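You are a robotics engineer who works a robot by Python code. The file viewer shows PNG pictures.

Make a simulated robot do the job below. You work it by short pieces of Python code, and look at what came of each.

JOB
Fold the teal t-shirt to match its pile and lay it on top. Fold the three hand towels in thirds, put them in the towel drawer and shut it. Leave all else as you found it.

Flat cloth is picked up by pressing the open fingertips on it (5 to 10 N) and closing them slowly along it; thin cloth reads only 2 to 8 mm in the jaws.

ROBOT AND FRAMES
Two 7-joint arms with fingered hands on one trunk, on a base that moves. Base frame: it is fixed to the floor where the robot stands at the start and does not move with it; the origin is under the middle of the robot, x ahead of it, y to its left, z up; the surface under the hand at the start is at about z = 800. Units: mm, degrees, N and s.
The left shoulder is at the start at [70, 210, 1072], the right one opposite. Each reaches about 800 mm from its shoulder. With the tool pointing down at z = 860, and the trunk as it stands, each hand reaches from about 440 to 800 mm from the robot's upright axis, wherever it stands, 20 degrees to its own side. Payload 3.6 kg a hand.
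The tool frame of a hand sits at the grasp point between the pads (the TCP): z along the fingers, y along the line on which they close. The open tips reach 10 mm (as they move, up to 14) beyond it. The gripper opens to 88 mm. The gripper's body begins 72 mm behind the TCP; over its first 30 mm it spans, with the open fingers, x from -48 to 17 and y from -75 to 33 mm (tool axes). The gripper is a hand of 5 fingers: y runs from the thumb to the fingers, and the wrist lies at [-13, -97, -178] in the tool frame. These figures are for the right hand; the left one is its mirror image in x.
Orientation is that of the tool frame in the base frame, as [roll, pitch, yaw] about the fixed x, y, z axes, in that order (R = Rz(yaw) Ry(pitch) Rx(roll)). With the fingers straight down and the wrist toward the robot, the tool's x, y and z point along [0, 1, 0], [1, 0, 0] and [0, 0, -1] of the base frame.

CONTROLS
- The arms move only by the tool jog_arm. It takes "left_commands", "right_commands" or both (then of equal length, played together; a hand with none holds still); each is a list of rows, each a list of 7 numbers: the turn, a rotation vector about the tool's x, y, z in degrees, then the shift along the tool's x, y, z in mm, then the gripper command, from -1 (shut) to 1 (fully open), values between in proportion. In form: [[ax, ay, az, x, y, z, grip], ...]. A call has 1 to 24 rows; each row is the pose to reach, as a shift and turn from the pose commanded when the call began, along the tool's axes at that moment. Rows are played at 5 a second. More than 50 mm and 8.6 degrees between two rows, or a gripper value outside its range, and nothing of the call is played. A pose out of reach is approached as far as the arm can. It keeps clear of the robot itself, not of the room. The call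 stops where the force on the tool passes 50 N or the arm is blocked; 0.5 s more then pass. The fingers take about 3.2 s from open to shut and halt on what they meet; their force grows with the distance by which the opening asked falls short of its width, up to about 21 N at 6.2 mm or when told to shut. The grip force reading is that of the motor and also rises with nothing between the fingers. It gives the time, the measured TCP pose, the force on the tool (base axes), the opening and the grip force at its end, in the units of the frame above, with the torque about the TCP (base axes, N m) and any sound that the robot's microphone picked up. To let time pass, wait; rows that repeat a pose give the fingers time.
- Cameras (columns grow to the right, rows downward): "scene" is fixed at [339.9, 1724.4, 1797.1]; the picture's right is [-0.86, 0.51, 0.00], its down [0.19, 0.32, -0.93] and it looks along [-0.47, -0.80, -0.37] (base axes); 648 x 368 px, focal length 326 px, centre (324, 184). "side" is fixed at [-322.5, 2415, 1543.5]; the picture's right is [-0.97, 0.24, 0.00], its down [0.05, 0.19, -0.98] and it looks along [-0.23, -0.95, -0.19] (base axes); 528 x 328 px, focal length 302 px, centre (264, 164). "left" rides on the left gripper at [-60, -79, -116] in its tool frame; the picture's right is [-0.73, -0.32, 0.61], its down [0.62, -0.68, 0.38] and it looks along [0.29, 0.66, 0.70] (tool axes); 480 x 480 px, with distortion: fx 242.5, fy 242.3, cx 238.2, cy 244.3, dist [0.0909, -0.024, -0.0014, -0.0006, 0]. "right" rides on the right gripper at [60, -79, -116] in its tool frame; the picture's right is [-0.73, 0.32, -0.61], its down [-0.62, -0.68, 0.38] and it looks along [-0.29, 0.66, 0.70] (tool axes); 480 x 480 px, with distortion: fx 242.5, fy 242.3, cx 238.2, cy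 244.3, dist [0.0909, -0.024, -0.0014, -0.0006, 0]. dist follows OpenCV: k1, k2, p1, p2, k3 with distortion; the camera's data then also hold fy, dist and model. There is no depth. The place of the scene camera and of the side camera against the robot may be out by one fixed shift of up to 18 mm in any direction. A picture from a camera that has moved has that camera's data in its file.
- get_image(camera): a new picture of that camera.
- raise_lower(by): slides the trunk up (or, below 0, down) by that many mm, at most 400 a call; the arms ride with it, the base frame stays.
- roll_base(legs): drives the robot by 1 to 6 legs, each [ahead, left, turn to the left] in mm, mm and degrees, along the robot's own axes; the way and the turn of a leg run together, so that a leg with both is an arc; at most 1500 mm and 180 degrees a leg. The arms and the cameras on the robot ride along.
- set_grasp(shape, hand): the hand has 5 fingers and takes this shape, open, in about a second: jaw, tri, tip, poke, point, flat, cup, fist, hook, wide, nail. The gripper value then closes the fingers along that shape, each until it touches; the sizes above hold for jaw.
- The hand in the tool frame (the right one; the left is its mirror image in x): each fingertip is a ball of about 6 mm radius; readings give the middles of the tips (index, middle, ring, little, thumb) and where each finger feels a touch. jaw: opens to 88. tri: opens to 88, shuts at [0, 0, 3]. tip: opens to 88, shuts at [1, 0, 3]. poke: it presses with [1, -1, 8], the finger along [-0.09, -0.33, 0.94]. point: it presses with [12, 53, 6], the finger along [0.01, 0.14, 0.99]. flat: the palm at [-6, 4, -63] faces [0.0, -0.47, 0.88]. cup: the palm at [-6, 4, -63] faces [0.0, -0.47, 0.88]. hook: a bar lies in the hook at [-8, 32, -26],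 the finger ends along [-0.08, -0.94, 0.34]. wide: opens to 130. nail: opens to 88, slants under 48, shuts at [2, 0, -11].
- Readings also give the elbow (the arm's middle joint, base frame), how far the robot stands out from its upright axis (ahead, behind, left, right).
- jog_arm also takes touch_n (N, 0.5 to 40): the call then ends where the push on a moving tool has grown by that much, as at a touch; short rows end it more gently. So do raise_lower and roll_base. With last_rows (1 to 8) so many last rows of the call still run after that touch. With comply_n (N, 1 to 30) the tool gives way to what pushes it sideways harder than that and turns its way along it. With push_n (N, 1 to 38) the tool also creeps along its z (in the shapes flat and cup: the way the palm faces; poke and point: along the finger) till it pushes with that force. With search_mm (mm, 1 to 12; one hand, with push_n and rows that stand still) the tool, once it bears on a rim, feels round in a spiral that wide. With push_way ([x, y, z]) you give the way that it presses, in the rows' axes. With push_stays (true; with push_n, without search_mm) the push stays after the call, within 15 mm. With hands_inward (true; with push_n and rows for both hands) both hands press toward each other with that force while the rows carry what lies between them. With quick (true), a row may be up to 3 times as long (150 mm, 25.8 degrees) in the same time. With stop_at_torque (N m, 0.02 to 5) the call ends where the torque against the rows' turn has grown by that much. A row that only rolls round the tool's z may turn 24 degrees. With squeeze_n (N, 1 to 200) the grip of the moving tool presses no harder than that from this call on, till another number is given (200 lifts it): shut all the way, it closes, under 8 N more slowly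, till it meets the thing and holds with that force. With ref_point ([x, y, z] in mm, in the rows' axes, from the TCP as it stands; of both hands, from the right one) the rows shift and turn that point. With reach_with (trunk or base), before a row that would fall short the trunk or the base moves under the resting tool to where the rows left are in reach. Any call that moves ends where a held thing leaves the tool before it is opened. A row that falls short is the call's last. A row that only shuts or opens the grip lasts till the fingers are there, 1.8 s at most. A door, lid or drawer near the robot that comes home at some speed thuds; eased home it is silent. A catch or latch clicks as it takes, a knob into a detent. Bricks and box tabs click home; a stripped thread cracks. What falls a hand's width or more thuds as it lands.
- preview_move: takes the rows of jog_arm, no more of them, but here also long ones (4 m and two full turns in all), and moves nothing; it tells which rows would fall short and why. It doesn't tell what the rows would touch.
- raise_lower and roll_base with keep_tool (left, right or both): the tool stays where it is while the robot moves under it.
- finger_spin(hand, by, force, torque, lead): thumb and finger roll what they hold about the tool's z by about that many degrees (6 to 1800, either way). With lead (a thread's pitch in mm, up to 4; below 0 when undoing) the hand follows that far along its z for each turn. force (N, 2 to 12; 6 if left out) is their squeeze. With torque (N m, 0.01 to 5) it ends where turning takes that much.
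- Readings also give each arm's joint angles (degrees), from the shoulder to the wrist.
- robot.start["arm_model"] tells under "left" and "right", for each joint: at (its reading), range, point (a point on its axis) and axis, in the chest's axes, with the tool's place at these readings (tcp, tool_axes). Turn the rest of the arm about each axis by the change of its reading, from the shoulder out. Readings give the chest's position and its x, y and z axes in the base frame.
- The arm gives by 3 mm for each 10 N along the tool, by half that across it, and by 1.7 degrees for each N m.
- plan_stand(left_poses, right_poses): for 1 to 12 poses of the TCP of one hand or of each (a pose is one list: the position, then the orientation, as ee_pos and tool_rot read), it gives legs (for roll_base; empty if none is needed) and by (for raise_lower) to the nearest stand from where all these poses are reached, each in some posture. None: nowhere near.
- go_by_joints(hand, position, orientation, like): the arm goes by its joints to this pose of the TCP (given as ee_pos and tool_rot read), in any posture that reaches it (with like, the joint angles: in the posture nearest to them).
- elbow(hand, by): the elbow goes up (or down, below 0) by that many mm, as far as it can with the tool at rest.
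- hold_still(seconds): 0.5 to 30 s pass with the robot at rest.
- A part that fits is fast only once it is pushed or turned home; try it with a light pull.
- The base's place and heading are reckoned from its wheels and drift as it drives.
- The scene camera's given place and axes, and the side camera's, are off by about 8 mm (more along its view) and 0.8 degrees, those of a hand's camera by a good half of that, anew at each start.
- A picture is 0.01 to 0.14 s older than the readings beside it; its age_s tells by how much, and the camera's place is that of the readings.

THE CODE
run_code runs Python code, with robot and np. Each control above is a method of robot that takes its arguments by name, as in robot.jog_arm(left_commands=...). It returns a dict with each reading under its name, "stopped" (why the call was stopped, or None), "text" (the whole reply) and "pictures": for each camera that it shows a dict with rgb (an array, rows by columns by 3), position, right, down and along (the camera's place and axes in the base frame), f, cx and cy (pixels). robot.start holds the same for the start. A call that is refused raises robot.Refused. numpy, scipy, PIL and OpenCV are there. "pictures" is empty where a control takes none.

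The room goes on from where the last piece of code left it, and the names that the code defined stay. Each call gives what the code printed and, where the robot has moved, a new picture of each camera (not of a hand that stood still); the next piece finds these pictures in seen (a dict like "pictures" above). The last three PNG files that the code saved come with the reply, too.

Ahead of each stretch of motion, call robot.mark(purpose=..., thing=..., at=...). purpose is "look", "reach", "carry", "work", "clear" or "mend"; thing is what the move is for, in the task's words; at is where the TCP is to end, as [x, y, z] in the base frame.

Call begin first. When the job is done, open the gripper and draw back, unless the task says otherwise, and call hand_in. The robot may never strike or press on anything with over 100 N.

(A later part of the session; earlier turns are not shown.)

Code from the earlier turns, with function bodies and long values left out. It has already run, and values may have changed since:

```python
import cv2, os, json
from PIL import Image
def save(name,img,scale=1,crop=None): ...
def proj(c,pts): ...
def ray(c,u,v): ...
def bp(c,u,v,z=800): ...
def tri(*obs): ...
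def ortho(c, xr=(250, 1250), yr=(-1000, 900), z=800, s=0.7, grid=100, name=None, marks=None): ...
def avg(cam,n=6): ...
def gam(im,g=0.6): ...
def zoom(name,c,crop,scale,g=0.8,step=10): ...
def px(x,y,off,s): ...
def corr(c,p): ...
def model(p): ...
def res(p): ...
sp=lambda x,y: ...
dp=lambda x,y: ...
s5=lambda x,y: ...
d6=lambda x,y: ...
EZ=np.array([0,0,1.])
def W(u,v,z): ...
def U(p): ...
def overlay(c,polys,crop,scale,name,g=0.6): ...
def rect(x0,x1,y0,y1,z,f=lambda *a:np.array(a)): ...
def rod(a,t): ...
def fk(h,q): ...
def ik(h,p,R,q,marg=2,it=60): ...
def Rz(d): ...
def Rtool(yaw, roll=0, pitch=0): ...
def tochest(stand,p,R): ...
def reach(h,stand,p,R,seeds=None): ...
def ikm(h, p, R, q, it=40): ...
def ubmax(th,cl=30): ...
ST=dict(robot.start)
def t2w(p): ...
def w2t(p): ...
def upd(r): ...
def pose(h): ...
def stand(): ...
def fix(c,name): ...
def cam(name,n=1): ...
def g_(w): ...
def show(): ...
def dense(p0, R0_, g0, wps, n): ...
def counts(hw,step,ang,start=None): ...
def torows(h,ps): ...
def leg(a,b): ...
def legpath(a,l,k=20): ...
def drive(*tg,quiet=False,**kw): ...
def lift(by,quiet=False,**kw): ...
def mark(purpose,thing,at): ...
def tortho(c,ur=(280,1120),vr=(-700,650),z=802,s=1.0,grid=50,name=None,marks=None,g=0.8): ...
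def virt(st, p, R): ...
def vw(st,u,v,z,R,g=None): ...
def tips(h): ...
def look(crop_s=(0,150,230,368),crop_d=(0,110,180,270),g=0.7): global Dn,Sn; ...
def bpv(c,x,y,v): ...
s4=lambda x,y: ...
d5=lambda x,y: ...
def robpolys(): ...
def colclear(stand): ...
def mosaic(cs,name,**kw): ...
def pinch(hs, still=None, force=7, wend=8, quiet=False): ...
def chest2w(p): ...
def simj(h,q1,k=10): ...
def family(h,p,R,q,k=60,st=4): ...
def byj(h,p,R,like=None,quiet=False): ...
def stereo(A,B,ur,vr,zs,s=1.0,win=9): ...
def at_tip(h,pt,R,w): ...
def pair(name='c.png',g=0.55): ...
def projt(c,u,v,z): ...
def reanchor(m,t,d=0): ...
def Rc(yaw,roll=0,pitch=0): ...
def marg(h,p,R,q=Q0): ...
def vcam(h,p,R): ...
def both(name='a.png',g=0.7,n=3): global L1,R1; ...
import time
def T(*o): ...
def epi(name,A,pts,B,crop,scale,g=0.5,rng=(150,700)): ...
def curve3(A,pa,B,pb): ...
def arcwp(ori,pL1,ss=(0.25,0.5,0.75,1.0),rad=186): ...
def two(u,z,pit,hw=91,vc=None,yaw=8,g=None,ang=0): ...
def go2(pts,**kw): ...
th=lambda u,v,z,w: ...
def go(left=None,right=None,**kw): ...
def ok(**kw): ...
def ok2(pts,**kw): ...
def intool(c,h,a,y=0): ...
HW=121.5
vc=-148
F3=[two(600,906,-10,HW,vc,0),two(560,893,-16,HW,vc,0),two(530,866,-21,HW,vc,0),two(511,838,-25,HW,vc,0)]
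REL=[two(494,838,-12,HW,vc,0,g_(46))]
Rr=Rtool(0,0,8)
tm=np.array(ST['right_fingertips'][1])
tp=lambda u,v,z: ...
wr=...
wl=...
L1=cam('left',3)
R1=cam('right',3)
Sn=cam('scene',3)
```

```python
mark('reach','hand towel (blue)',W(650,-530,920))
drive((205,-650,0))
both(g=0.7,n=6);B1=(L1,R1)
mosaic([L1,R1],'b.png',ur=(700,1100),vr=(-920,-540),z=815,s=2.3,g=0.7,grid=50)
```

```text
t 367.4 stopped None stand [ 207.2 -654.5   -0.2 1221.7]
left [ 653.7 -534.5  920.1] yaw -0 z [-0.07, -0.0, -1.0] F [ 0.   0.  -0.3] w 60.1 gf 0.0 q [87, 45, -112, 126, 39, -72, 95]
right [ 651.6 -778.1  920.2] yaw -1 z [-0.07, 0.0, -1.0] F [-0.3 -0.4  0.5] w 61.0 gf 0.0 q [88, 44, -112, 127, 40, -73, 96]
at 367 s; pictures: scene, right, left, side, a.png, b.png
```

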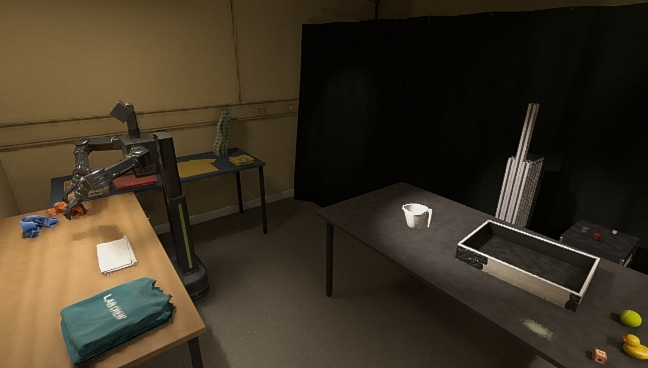

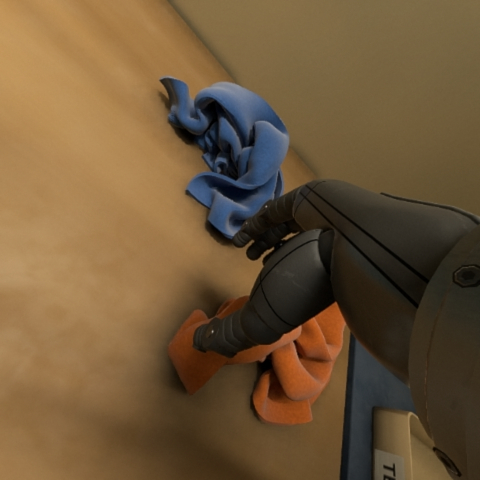

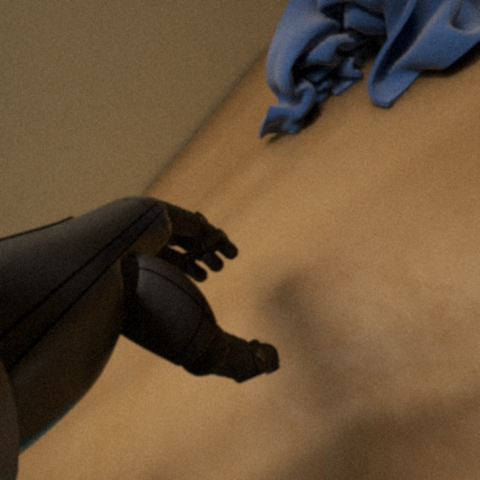

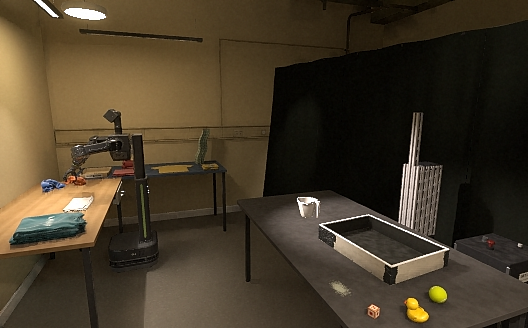

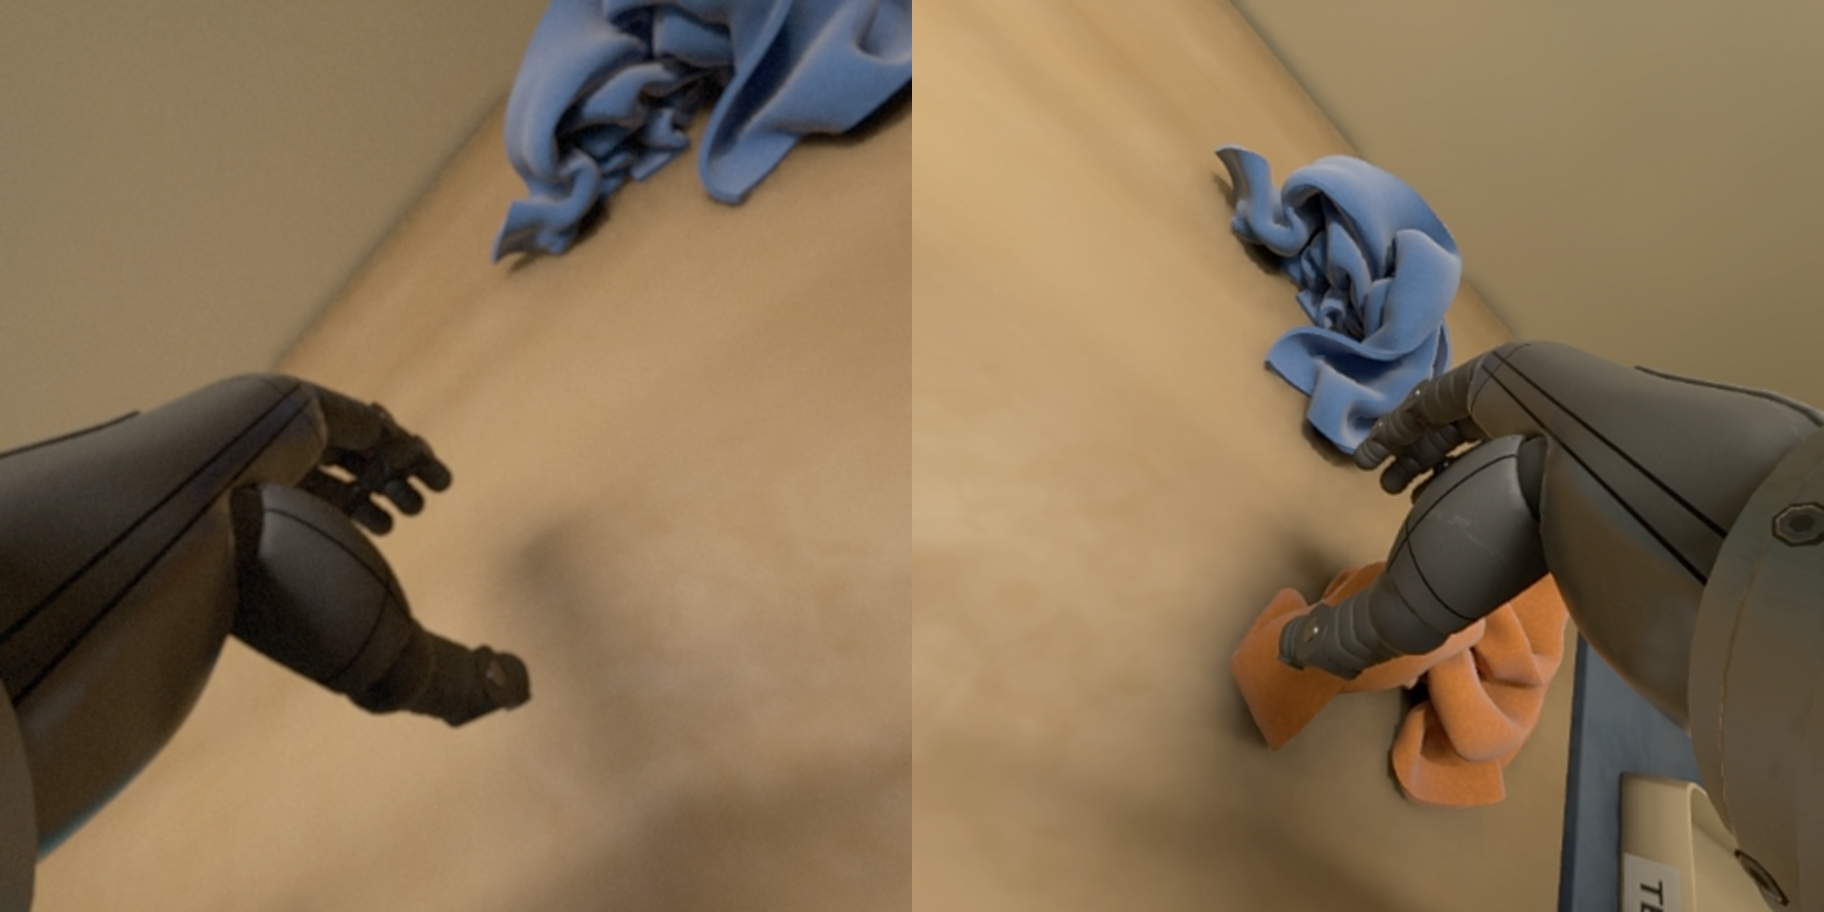

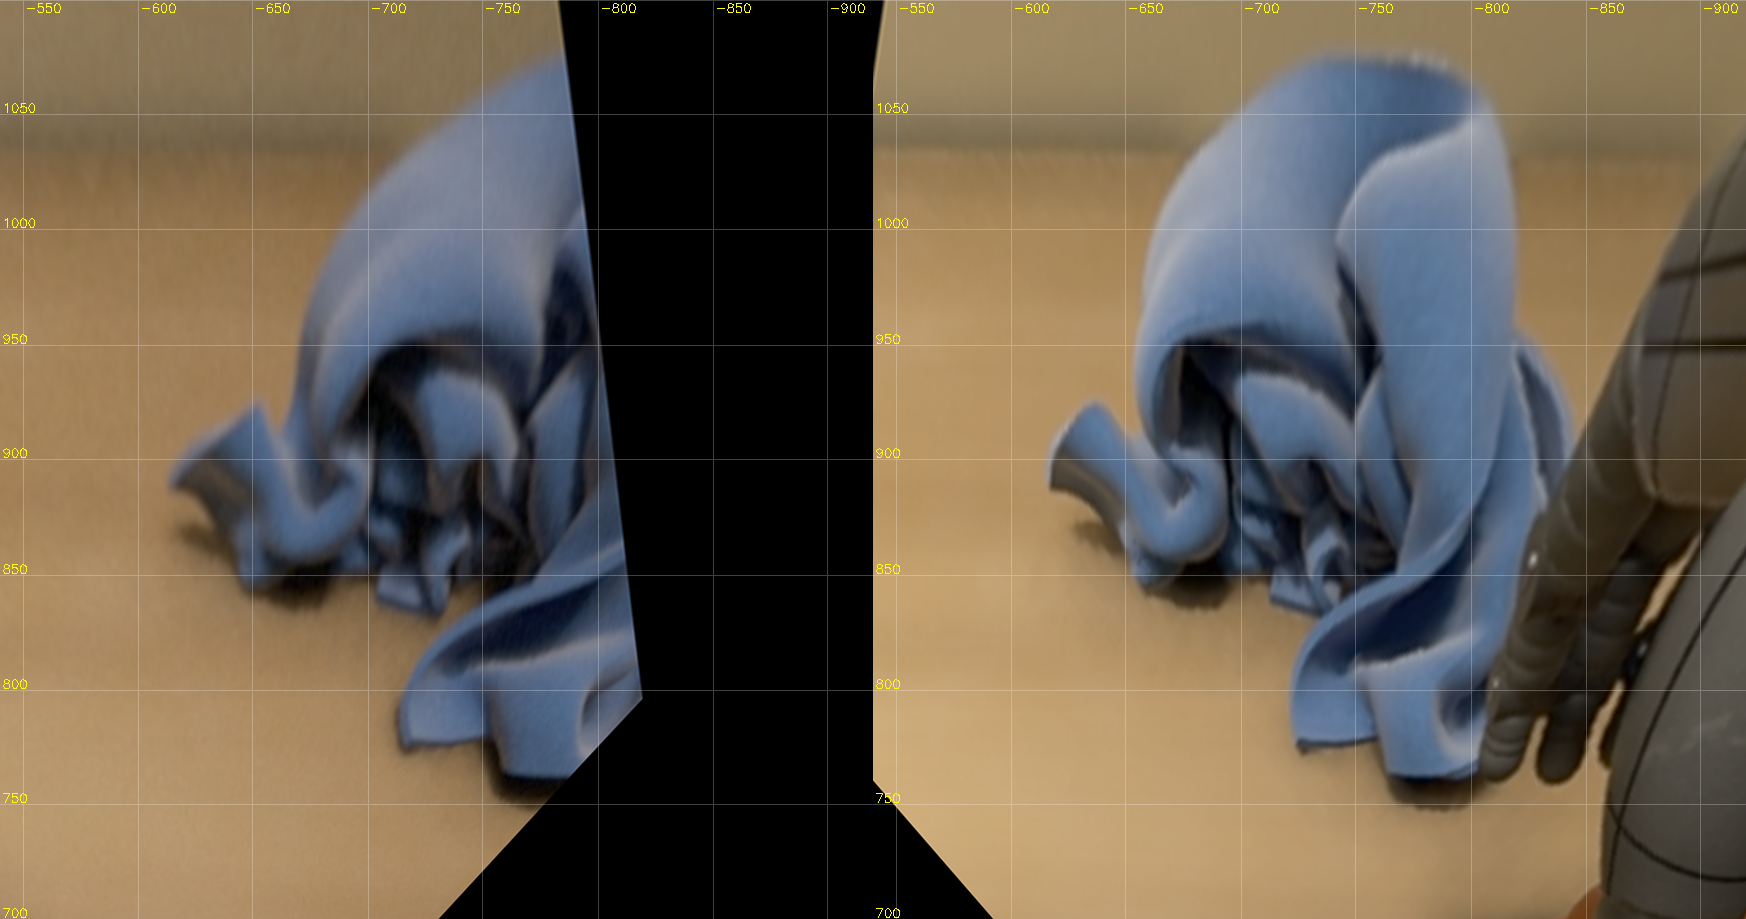

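```python
zoom('a.png',R1,(150,65,300,245),7,0.5)
zoom('b.png',L1,(250,0,480,150),7,0.5)
print('P',T((L1,261,139),(R1,160,80)),'P2',T((L1,271,106),(R1,175,78)),'Q',T((L1,388,107),(R1,186.5,192)),'S',T((L1,335,94),(R1,203,157)))
```

```text
P (array([ 896.1, -614.6,  808.3]), array([1., 1.])) P2 (array([ 854.8, -642.1,  857.7]), array([1.5, 1.5])) Q (array([ 793.1, -726.7,  793.6]), array([0.4, 0.4])) S (array([ 866.5, -714.1,  793. ]), array([1., 1.]))
at 367 s; pictures: a.png, b.png
```

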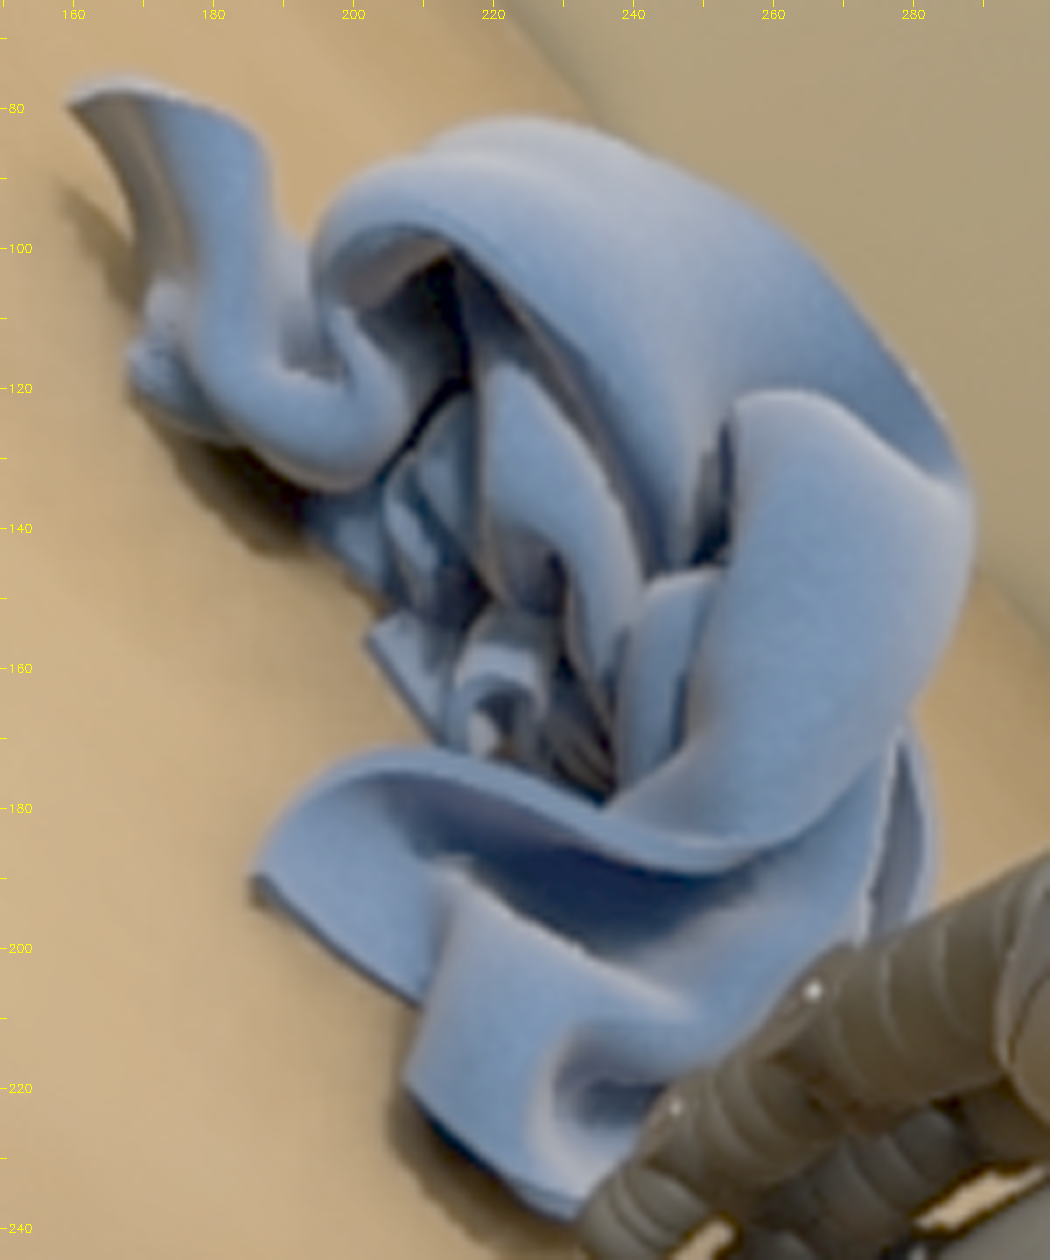

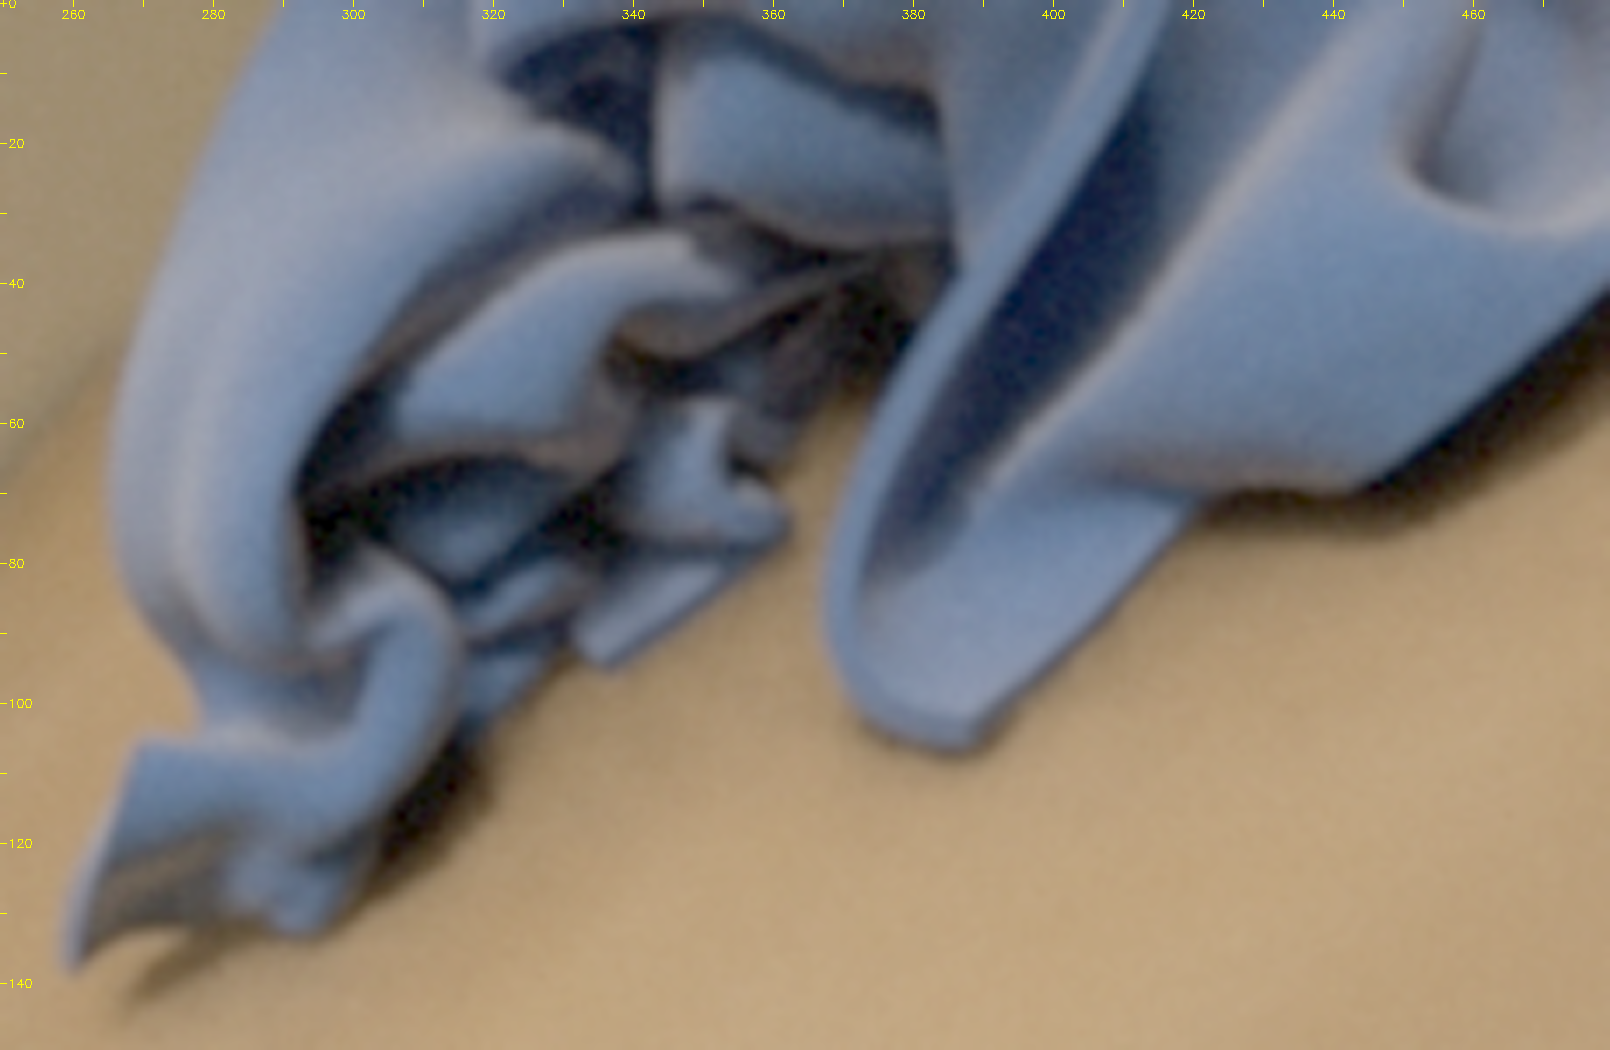

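```python
mark('reach','hand towel (blue)',W(880,-640,825))
wl=[(W(862,-612,905),Rtool(-30,0,-6),g_(58))]
if ok(left=wl):go(left=wl)
L1=cam('left',6);zoom('a.png',L1,(180,100,480,400),4,0.5)
```

```text
t 369.1 stopped None stand [ 207.2 -654.4   -0.2 1220.8]
left [ 862.8 -612.9  904.8] yaw -30 z [0.09, -0.05, -0.99] F [-0.2  0.   0. ] w 58.7 gf 0.0 q [87, 21, -114, 71, 65, -28, 42]
right [ 652.  -779.1  919.8] yaw -1 z [-0.07, 0.0, -1.0] F [-0.1  0.1 -0.1] w 61.0 gf 0.0 q [88, 44, -112, 127, 40, -73, 96]
at 369 s; pictures: scene, left, side, a.png
```

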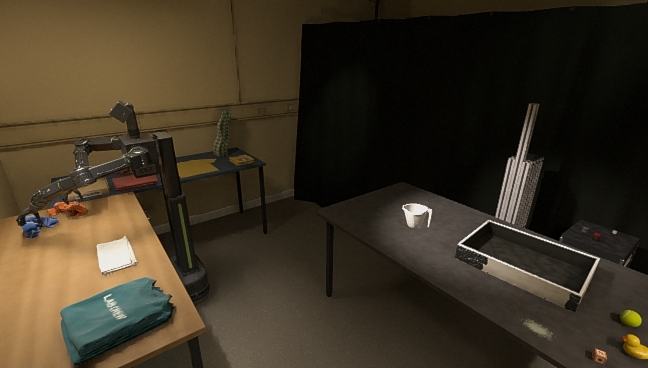

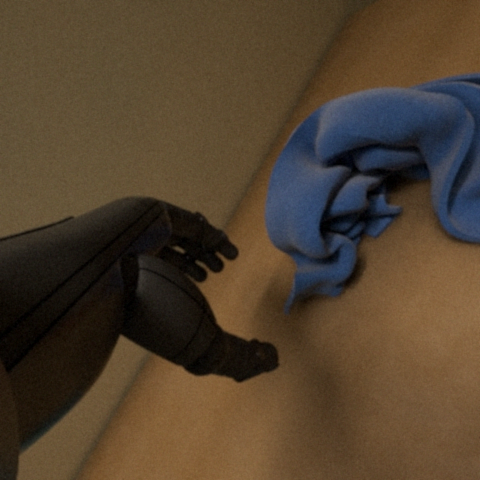

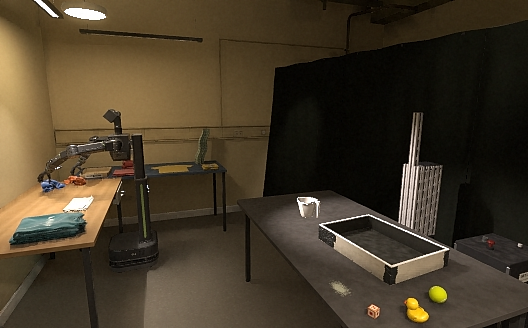

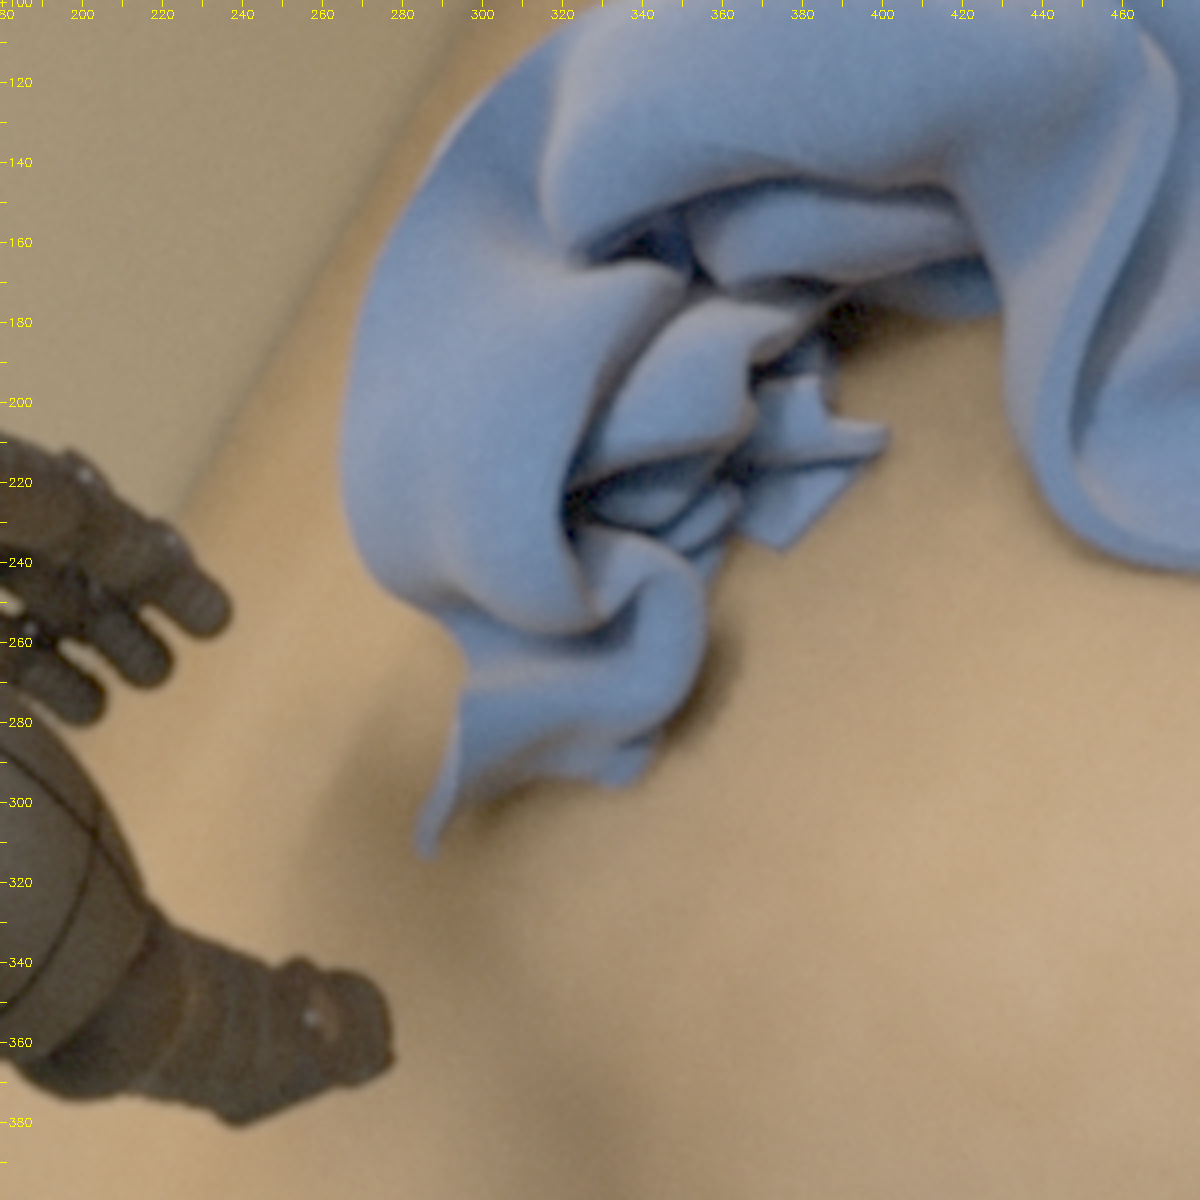

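```python
Lo,Ro=B1
print('P',T((L1,286,313),(Lo,260,138.5)),'top',T((L1,297,270),(Lo,269.5,106)),'foot',T((L1,335,295),(Lo,293,132)),'S',T((L1,375,237),(Lo,336,95)))
print('edge');curve3(Lo,[(262,125),(266,114)],L1,[(284,312),(289,298),(293,285),(296,270)])
print('ridge');curve3(Lo,[(280,106),(290,107),(299,104),(306,85)],L1,[(297,271),(310,268),(325,267),(337,266),(343,255),(345,240)])
mosaic([L1],'b.png',ur=(820,980),vr=(-760,-580),z=825,s=5,g=0.55,grid=20)
```

```text
P (array([ 889.5, -613.6,  813.7]), array([0.1, 0.1])) top (array([ 877.3, -647. ,  845.9]), array([2.6, 2.6])) foot (array([ 861.5, -648.8,  803.6]), array([0., 0.])) S (array([ 854. , -709.4,  803.1]), array([0.2, 0.2]))
edge
(262, 125) [288. 300.] [ 880. -625.  833.] 0.0
(266, 114) [292. 287.] [ 876. -636.  843.] 0.0
ridge
(280, 106) [305. 269.] [ 880. -655.  833.] 0.0
(290, 107) [321. 267.] [ 871. -663.  828.] 0.0
(299, 104) [338. 264.] [ 856. -669.  832.] 0.0
(306, 85) [345. 242.] [ 851. -683.  847.] 0.0
at 369 s; pictures: b.png
```

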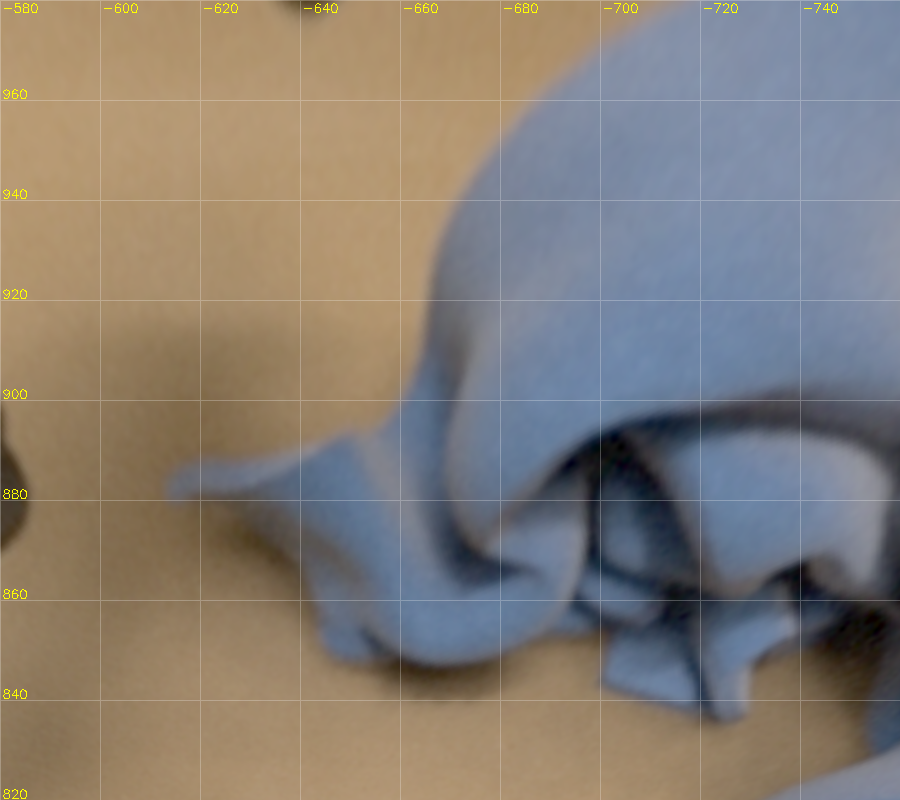

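```python
pg=W(878,-635,822);Rg=Rtool(-12,0,-3)
wl=[(pg+EZ*40,Rg,g_(48)),(pg,None,g_(44)),(None,None,g_(14)),(None,None,-1),(None,None,-1)]
mark('reach','hand towel (blue)',pg)
if ok(left=wl):go(left=wl,n=[2,2,5,1,2])
L1=cam('left',3);zoom('a.png',L1,(150,130,450,430),3,0.5)
```

```text
Traceback (most recent call last):
  File "code127", line 4, in <module>
    if ok(left=wl):go(left=wl,n=[2,2,5,1,2])
                   ~~^^^^^^^^^^^^^^^^^^^^^^^
  File "code108", line 3, in go
    r=_go(left=left,right=right,**kw)
  File "code10", line 56, in go
    r=upd(robot.jog_arm(**{h+'_commands':torows(h,d[i:i+sz]) for h,d in D.items()},**kw))
          ~~~~~~~~~~~~~^^^^^^^^^^^^^^^^^^^^^^^^^^^^^^^^^^^^^^^^^^^^^^^^^^^^^^^^^^^^^^^^^
Refused: row 1 steps farther than a row can; nothing moved
at 369 s; pictures: scene, side
```

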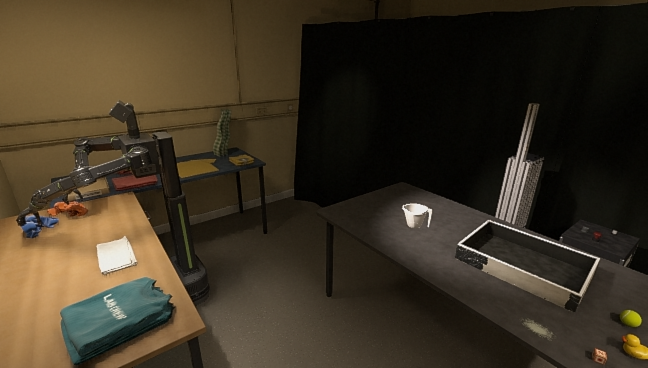

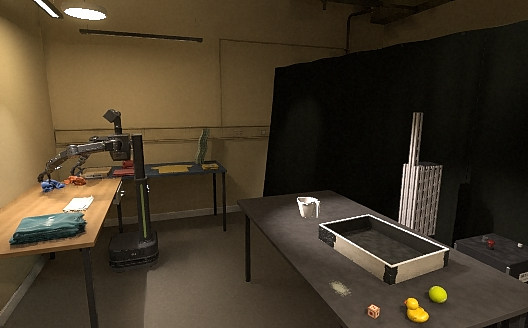

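```python
_go2=go
def go(left=None,right=None,n=None,**kw):
    if n:n=[max(a,b) for a,b in zip(n,counts({h:w for h,w in(('left',left),('right',right)) if w},46,8))]
    return _go2(left=left,right=right,n=n,**kw)
go(left=wl,n=[3,2,5,1,2])
L1=cam('left',3);zoom('a.png',L1,(150,130,450,430),3,0.5)
```

```text
t 374.5 stopped None stand [ 207.2 -654.4   -0.2 1221.9]
left [ 878.1 -635.6  822.3] yaw -12 z [0.05, -0.01, -1.0] F [-0.1 -0.2  0.4] w 5.4 gf 21.5 q [75, 7, -113, 50, 53, -33, 62]
right [ 652.2 -779.3  919.6] yaw -1 z [-0.07, 0.0, -1.0] F [-0.  -0.2  0.2] w 61.0 gf 0.1 q [88, 44, -112, 127, 39, -73, 96]
at 375 s; pictures: scene, left, side, a.png
```

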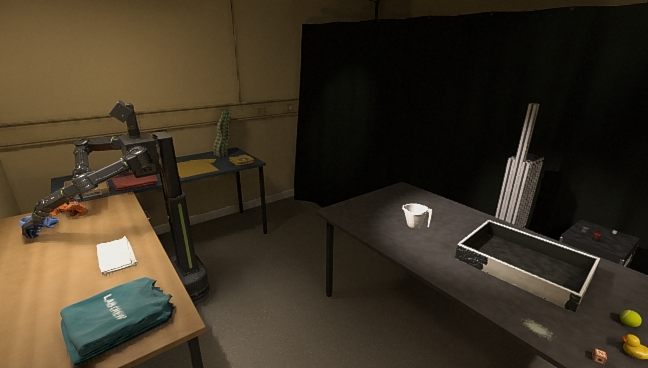

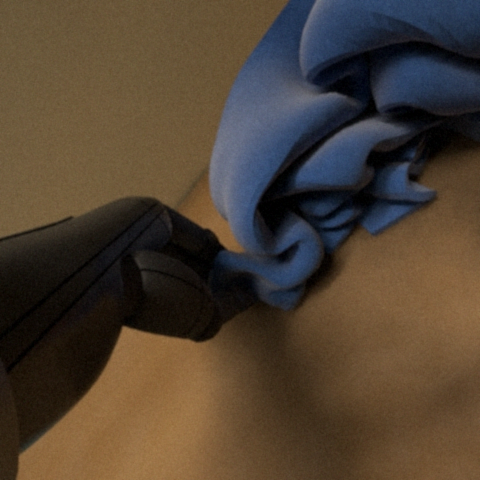

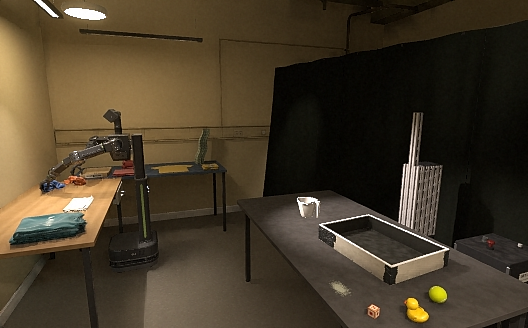

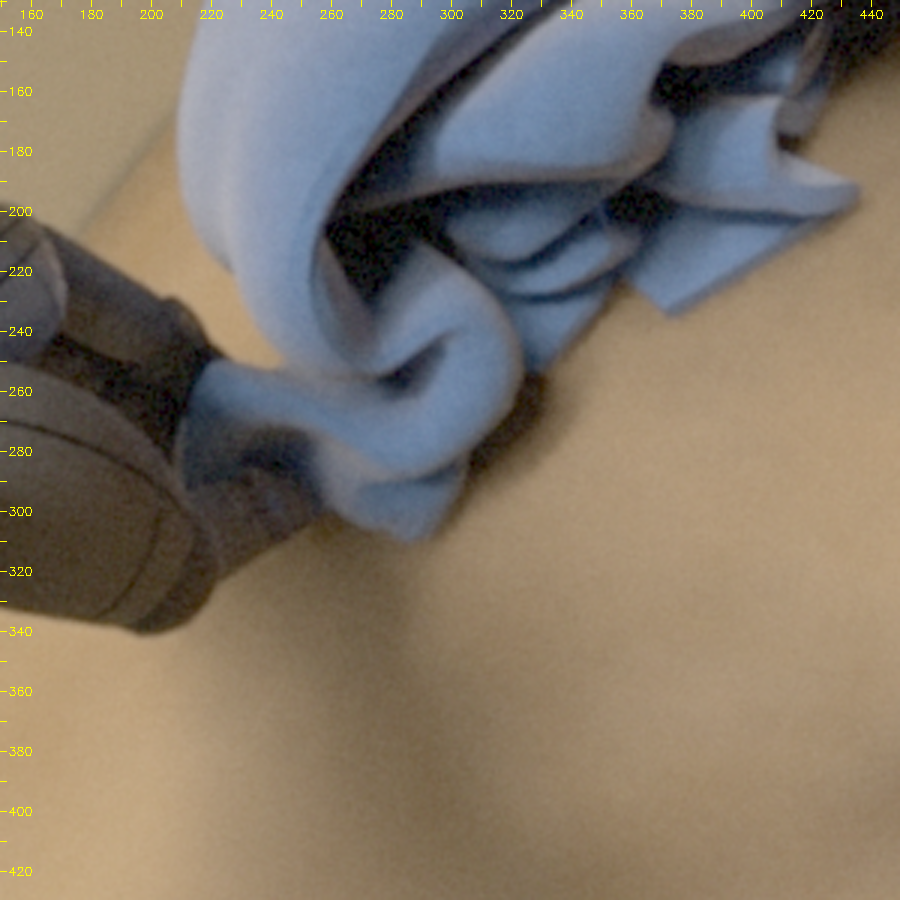

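```python
pl=chest2w((630,110,80));pr=chest2w((520,-230,-50));mark('carry','hand towel (blue)',pl)
wl=[(W(872,-630,900),Rtool(-10,0,-5),None),(W(855,-600,1100),Rtool(-5,0,-8),None),(pl,Rtool(0,0,-12),None)]
wr=[(chest2w((460,-150,-260)),Rtool(8,0,1),None),(chest2w((490,-200,-150)),Rtool(29,0,-7),None),(pr,Rtool(50,0,-15),g_(46))]
if ok(left=wl,right=wr):
    go(left=wl,right=wr,n=[3,6,6])
    mark('carry','hand towel (blue)',W(760,-375,1300))
    drive((129,-485,0));time.sleep(2)
both(g=0.5,n=1)
Sn=cam('scene',1);Dn=cam('side',1)
Image.fromarray(np.hstack([cv2.resize(gam(Sn['rgb'],0.6)[140:270,0:90],None,fx=7,fy=7,interpolation=cv2.INTER_CUBIC),cv2.resize(gam(Dn['rgb'],0.7)[120:211,20:90],None,fx=10,fy=10,interpolation=cv2.INTER_CUBIC)])).save('c.png')
```

```text
t 378.9 stopped None stand [ 207.2 -654.4   -0.2 1221.1]
left [ 837.5 -547.  1301.8] yaw 0 z [0.2, -0.0, -0.98] F [ 0.8  0.2 -1.2] w 4.7 gf 20.6 q [127, 28, -103, 81, 82, -70, 55]
right [ 725.1 -886.  1172.4] yaw 50 z [0.17, 0.2, -0.97] F [-0.  -0.2  0.4] w 45.5 gf 0.1 q [113, 71, -100, 107, 115, -49, -18]
t 381.3 stopped None stand [ 126.4 -488.5    0.2 1221. ]
left [ 756.3 -380.  1301.7] yaw 0 z [0.2, 0.0, -0.98] F [ 0.3 -0.1 -1.3] w 4.7 gf 20.8 q [127, 28, -103, 81, 82, -70, 55]
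right [ 645.  -719.5 1171.6] yaw 50 z [0.16, 0.2, -0.97] F [-0.1  0.4  0.6] w 45.5 gf 0.0 q [113, 71, -100, 107, 115, -49, -18]
at 385 s; pictures: scene, right, left, side, a.png, c.png
```

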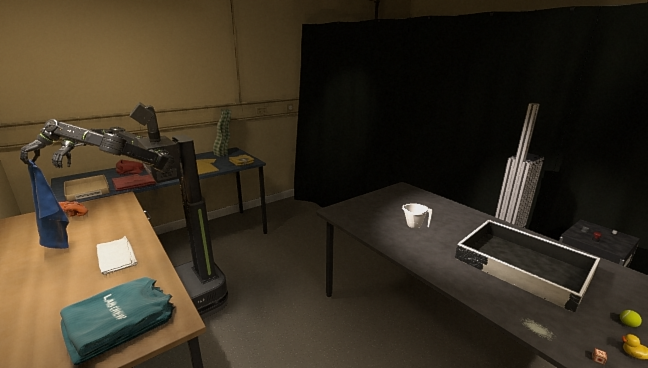

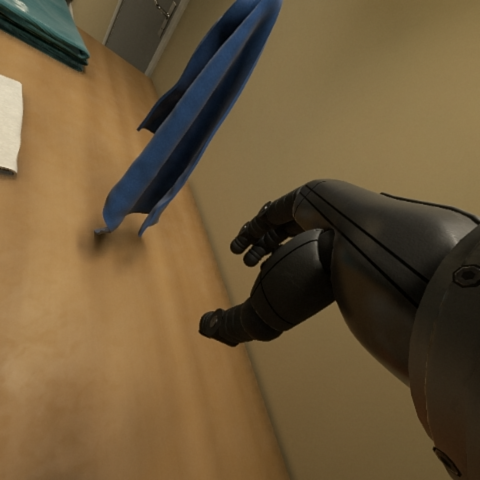

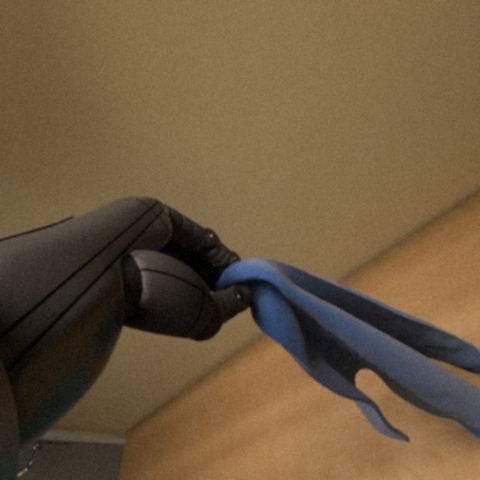

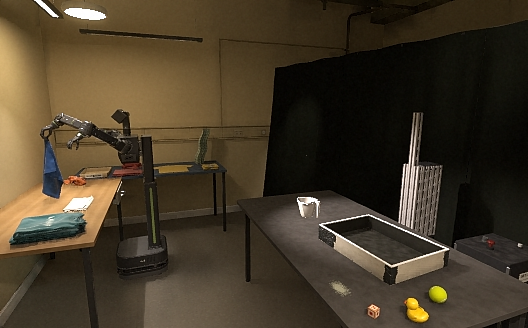

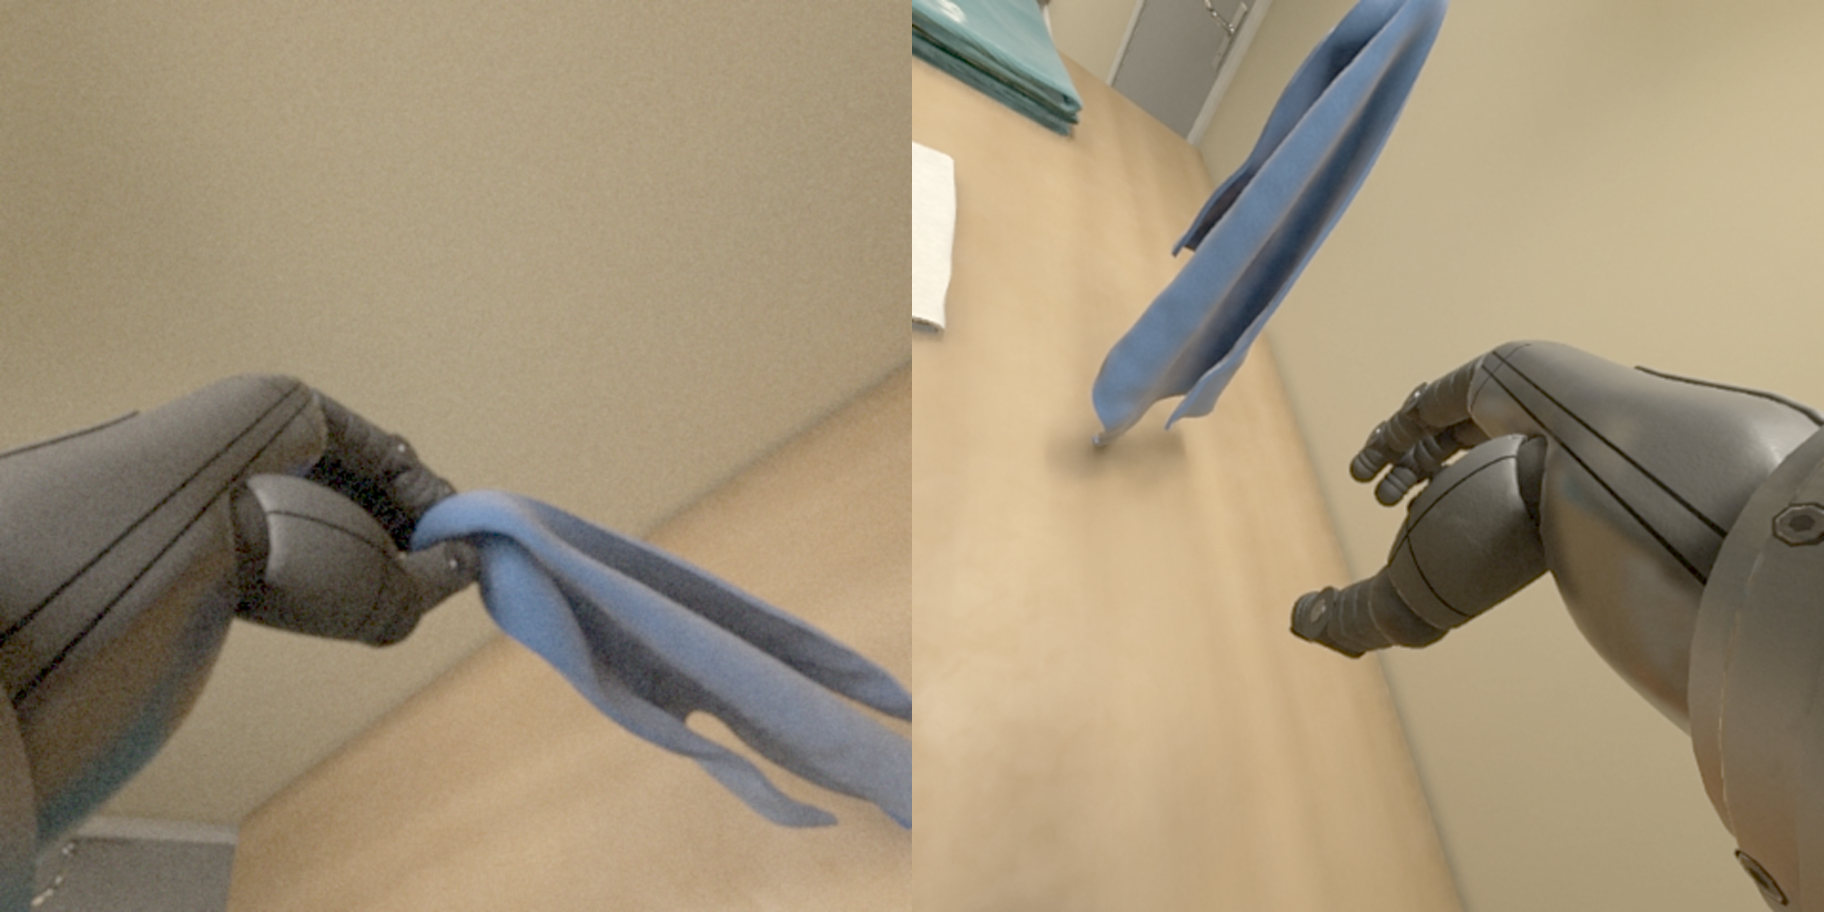

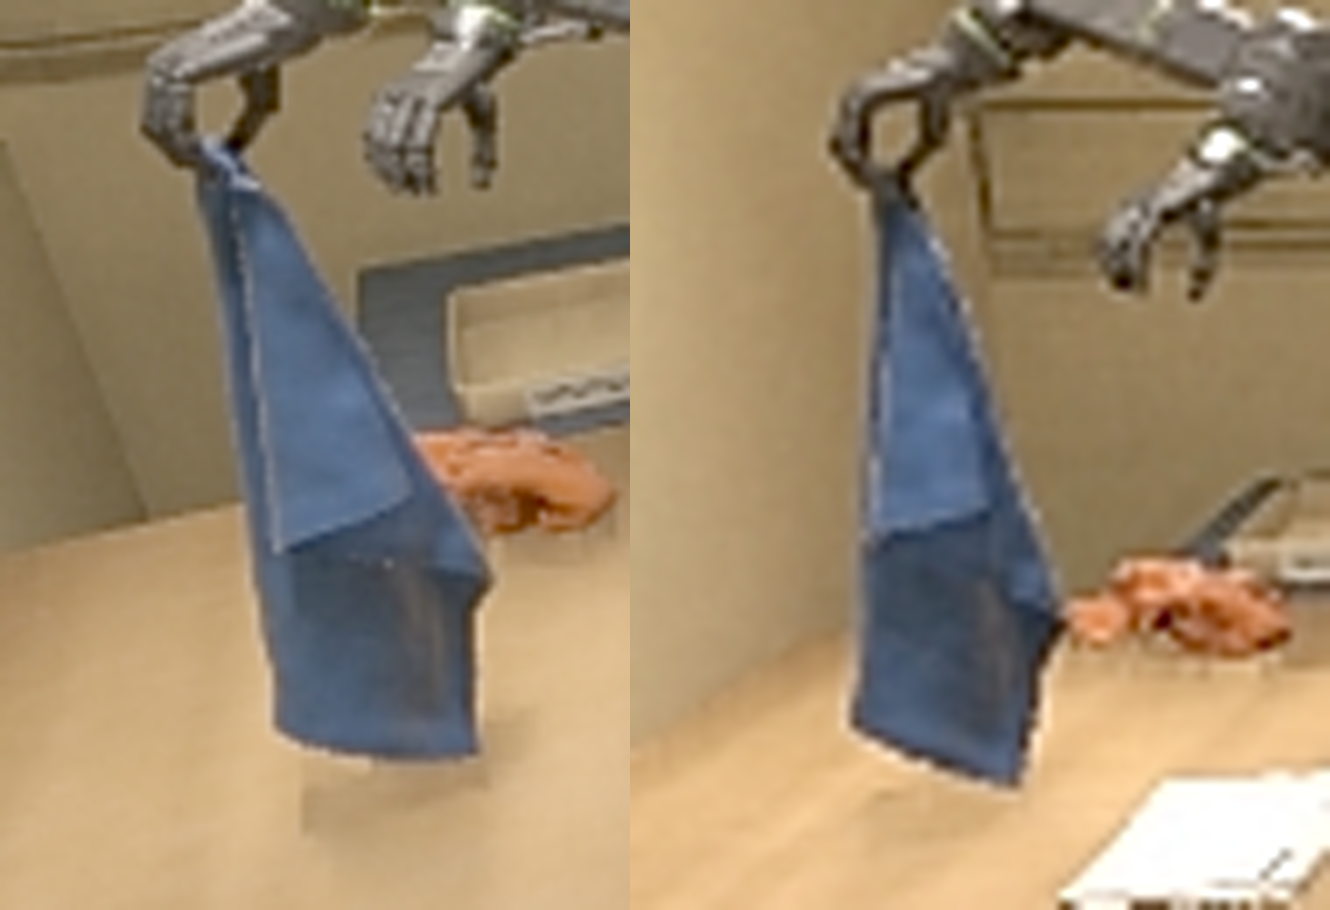

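```python
time.sleep(1)
L1=cam('left',6);R1=cam('right',4);Sn=cam('scene',6);Dn=cam('side',6)
zoom('a.png',L1,(200,240,480,460),5,0.45)
zoom('b.png',R1,(80,0,300,250),5,0.45)
zoom('c.png',Sn,(15,150,85,260),11,0.5)
print(T((Sn,40,218.5),(Dn,43.5,174)),T((Sn,58.5,211),(Dn,56,171)),T((L1,409,440),(R1,137,132)))
```

```text
(array([ 791. , -338.9, 1021.3]), array([0., 0.])) (array([ 712.8, -360.5, 1033.4]), array([2.4, 2.4])) (array([ 714.2, -365.3, 1040.8]), array([1.9, 1.9]))
at 391 s; pictures: a.png, b.png, c.png
```

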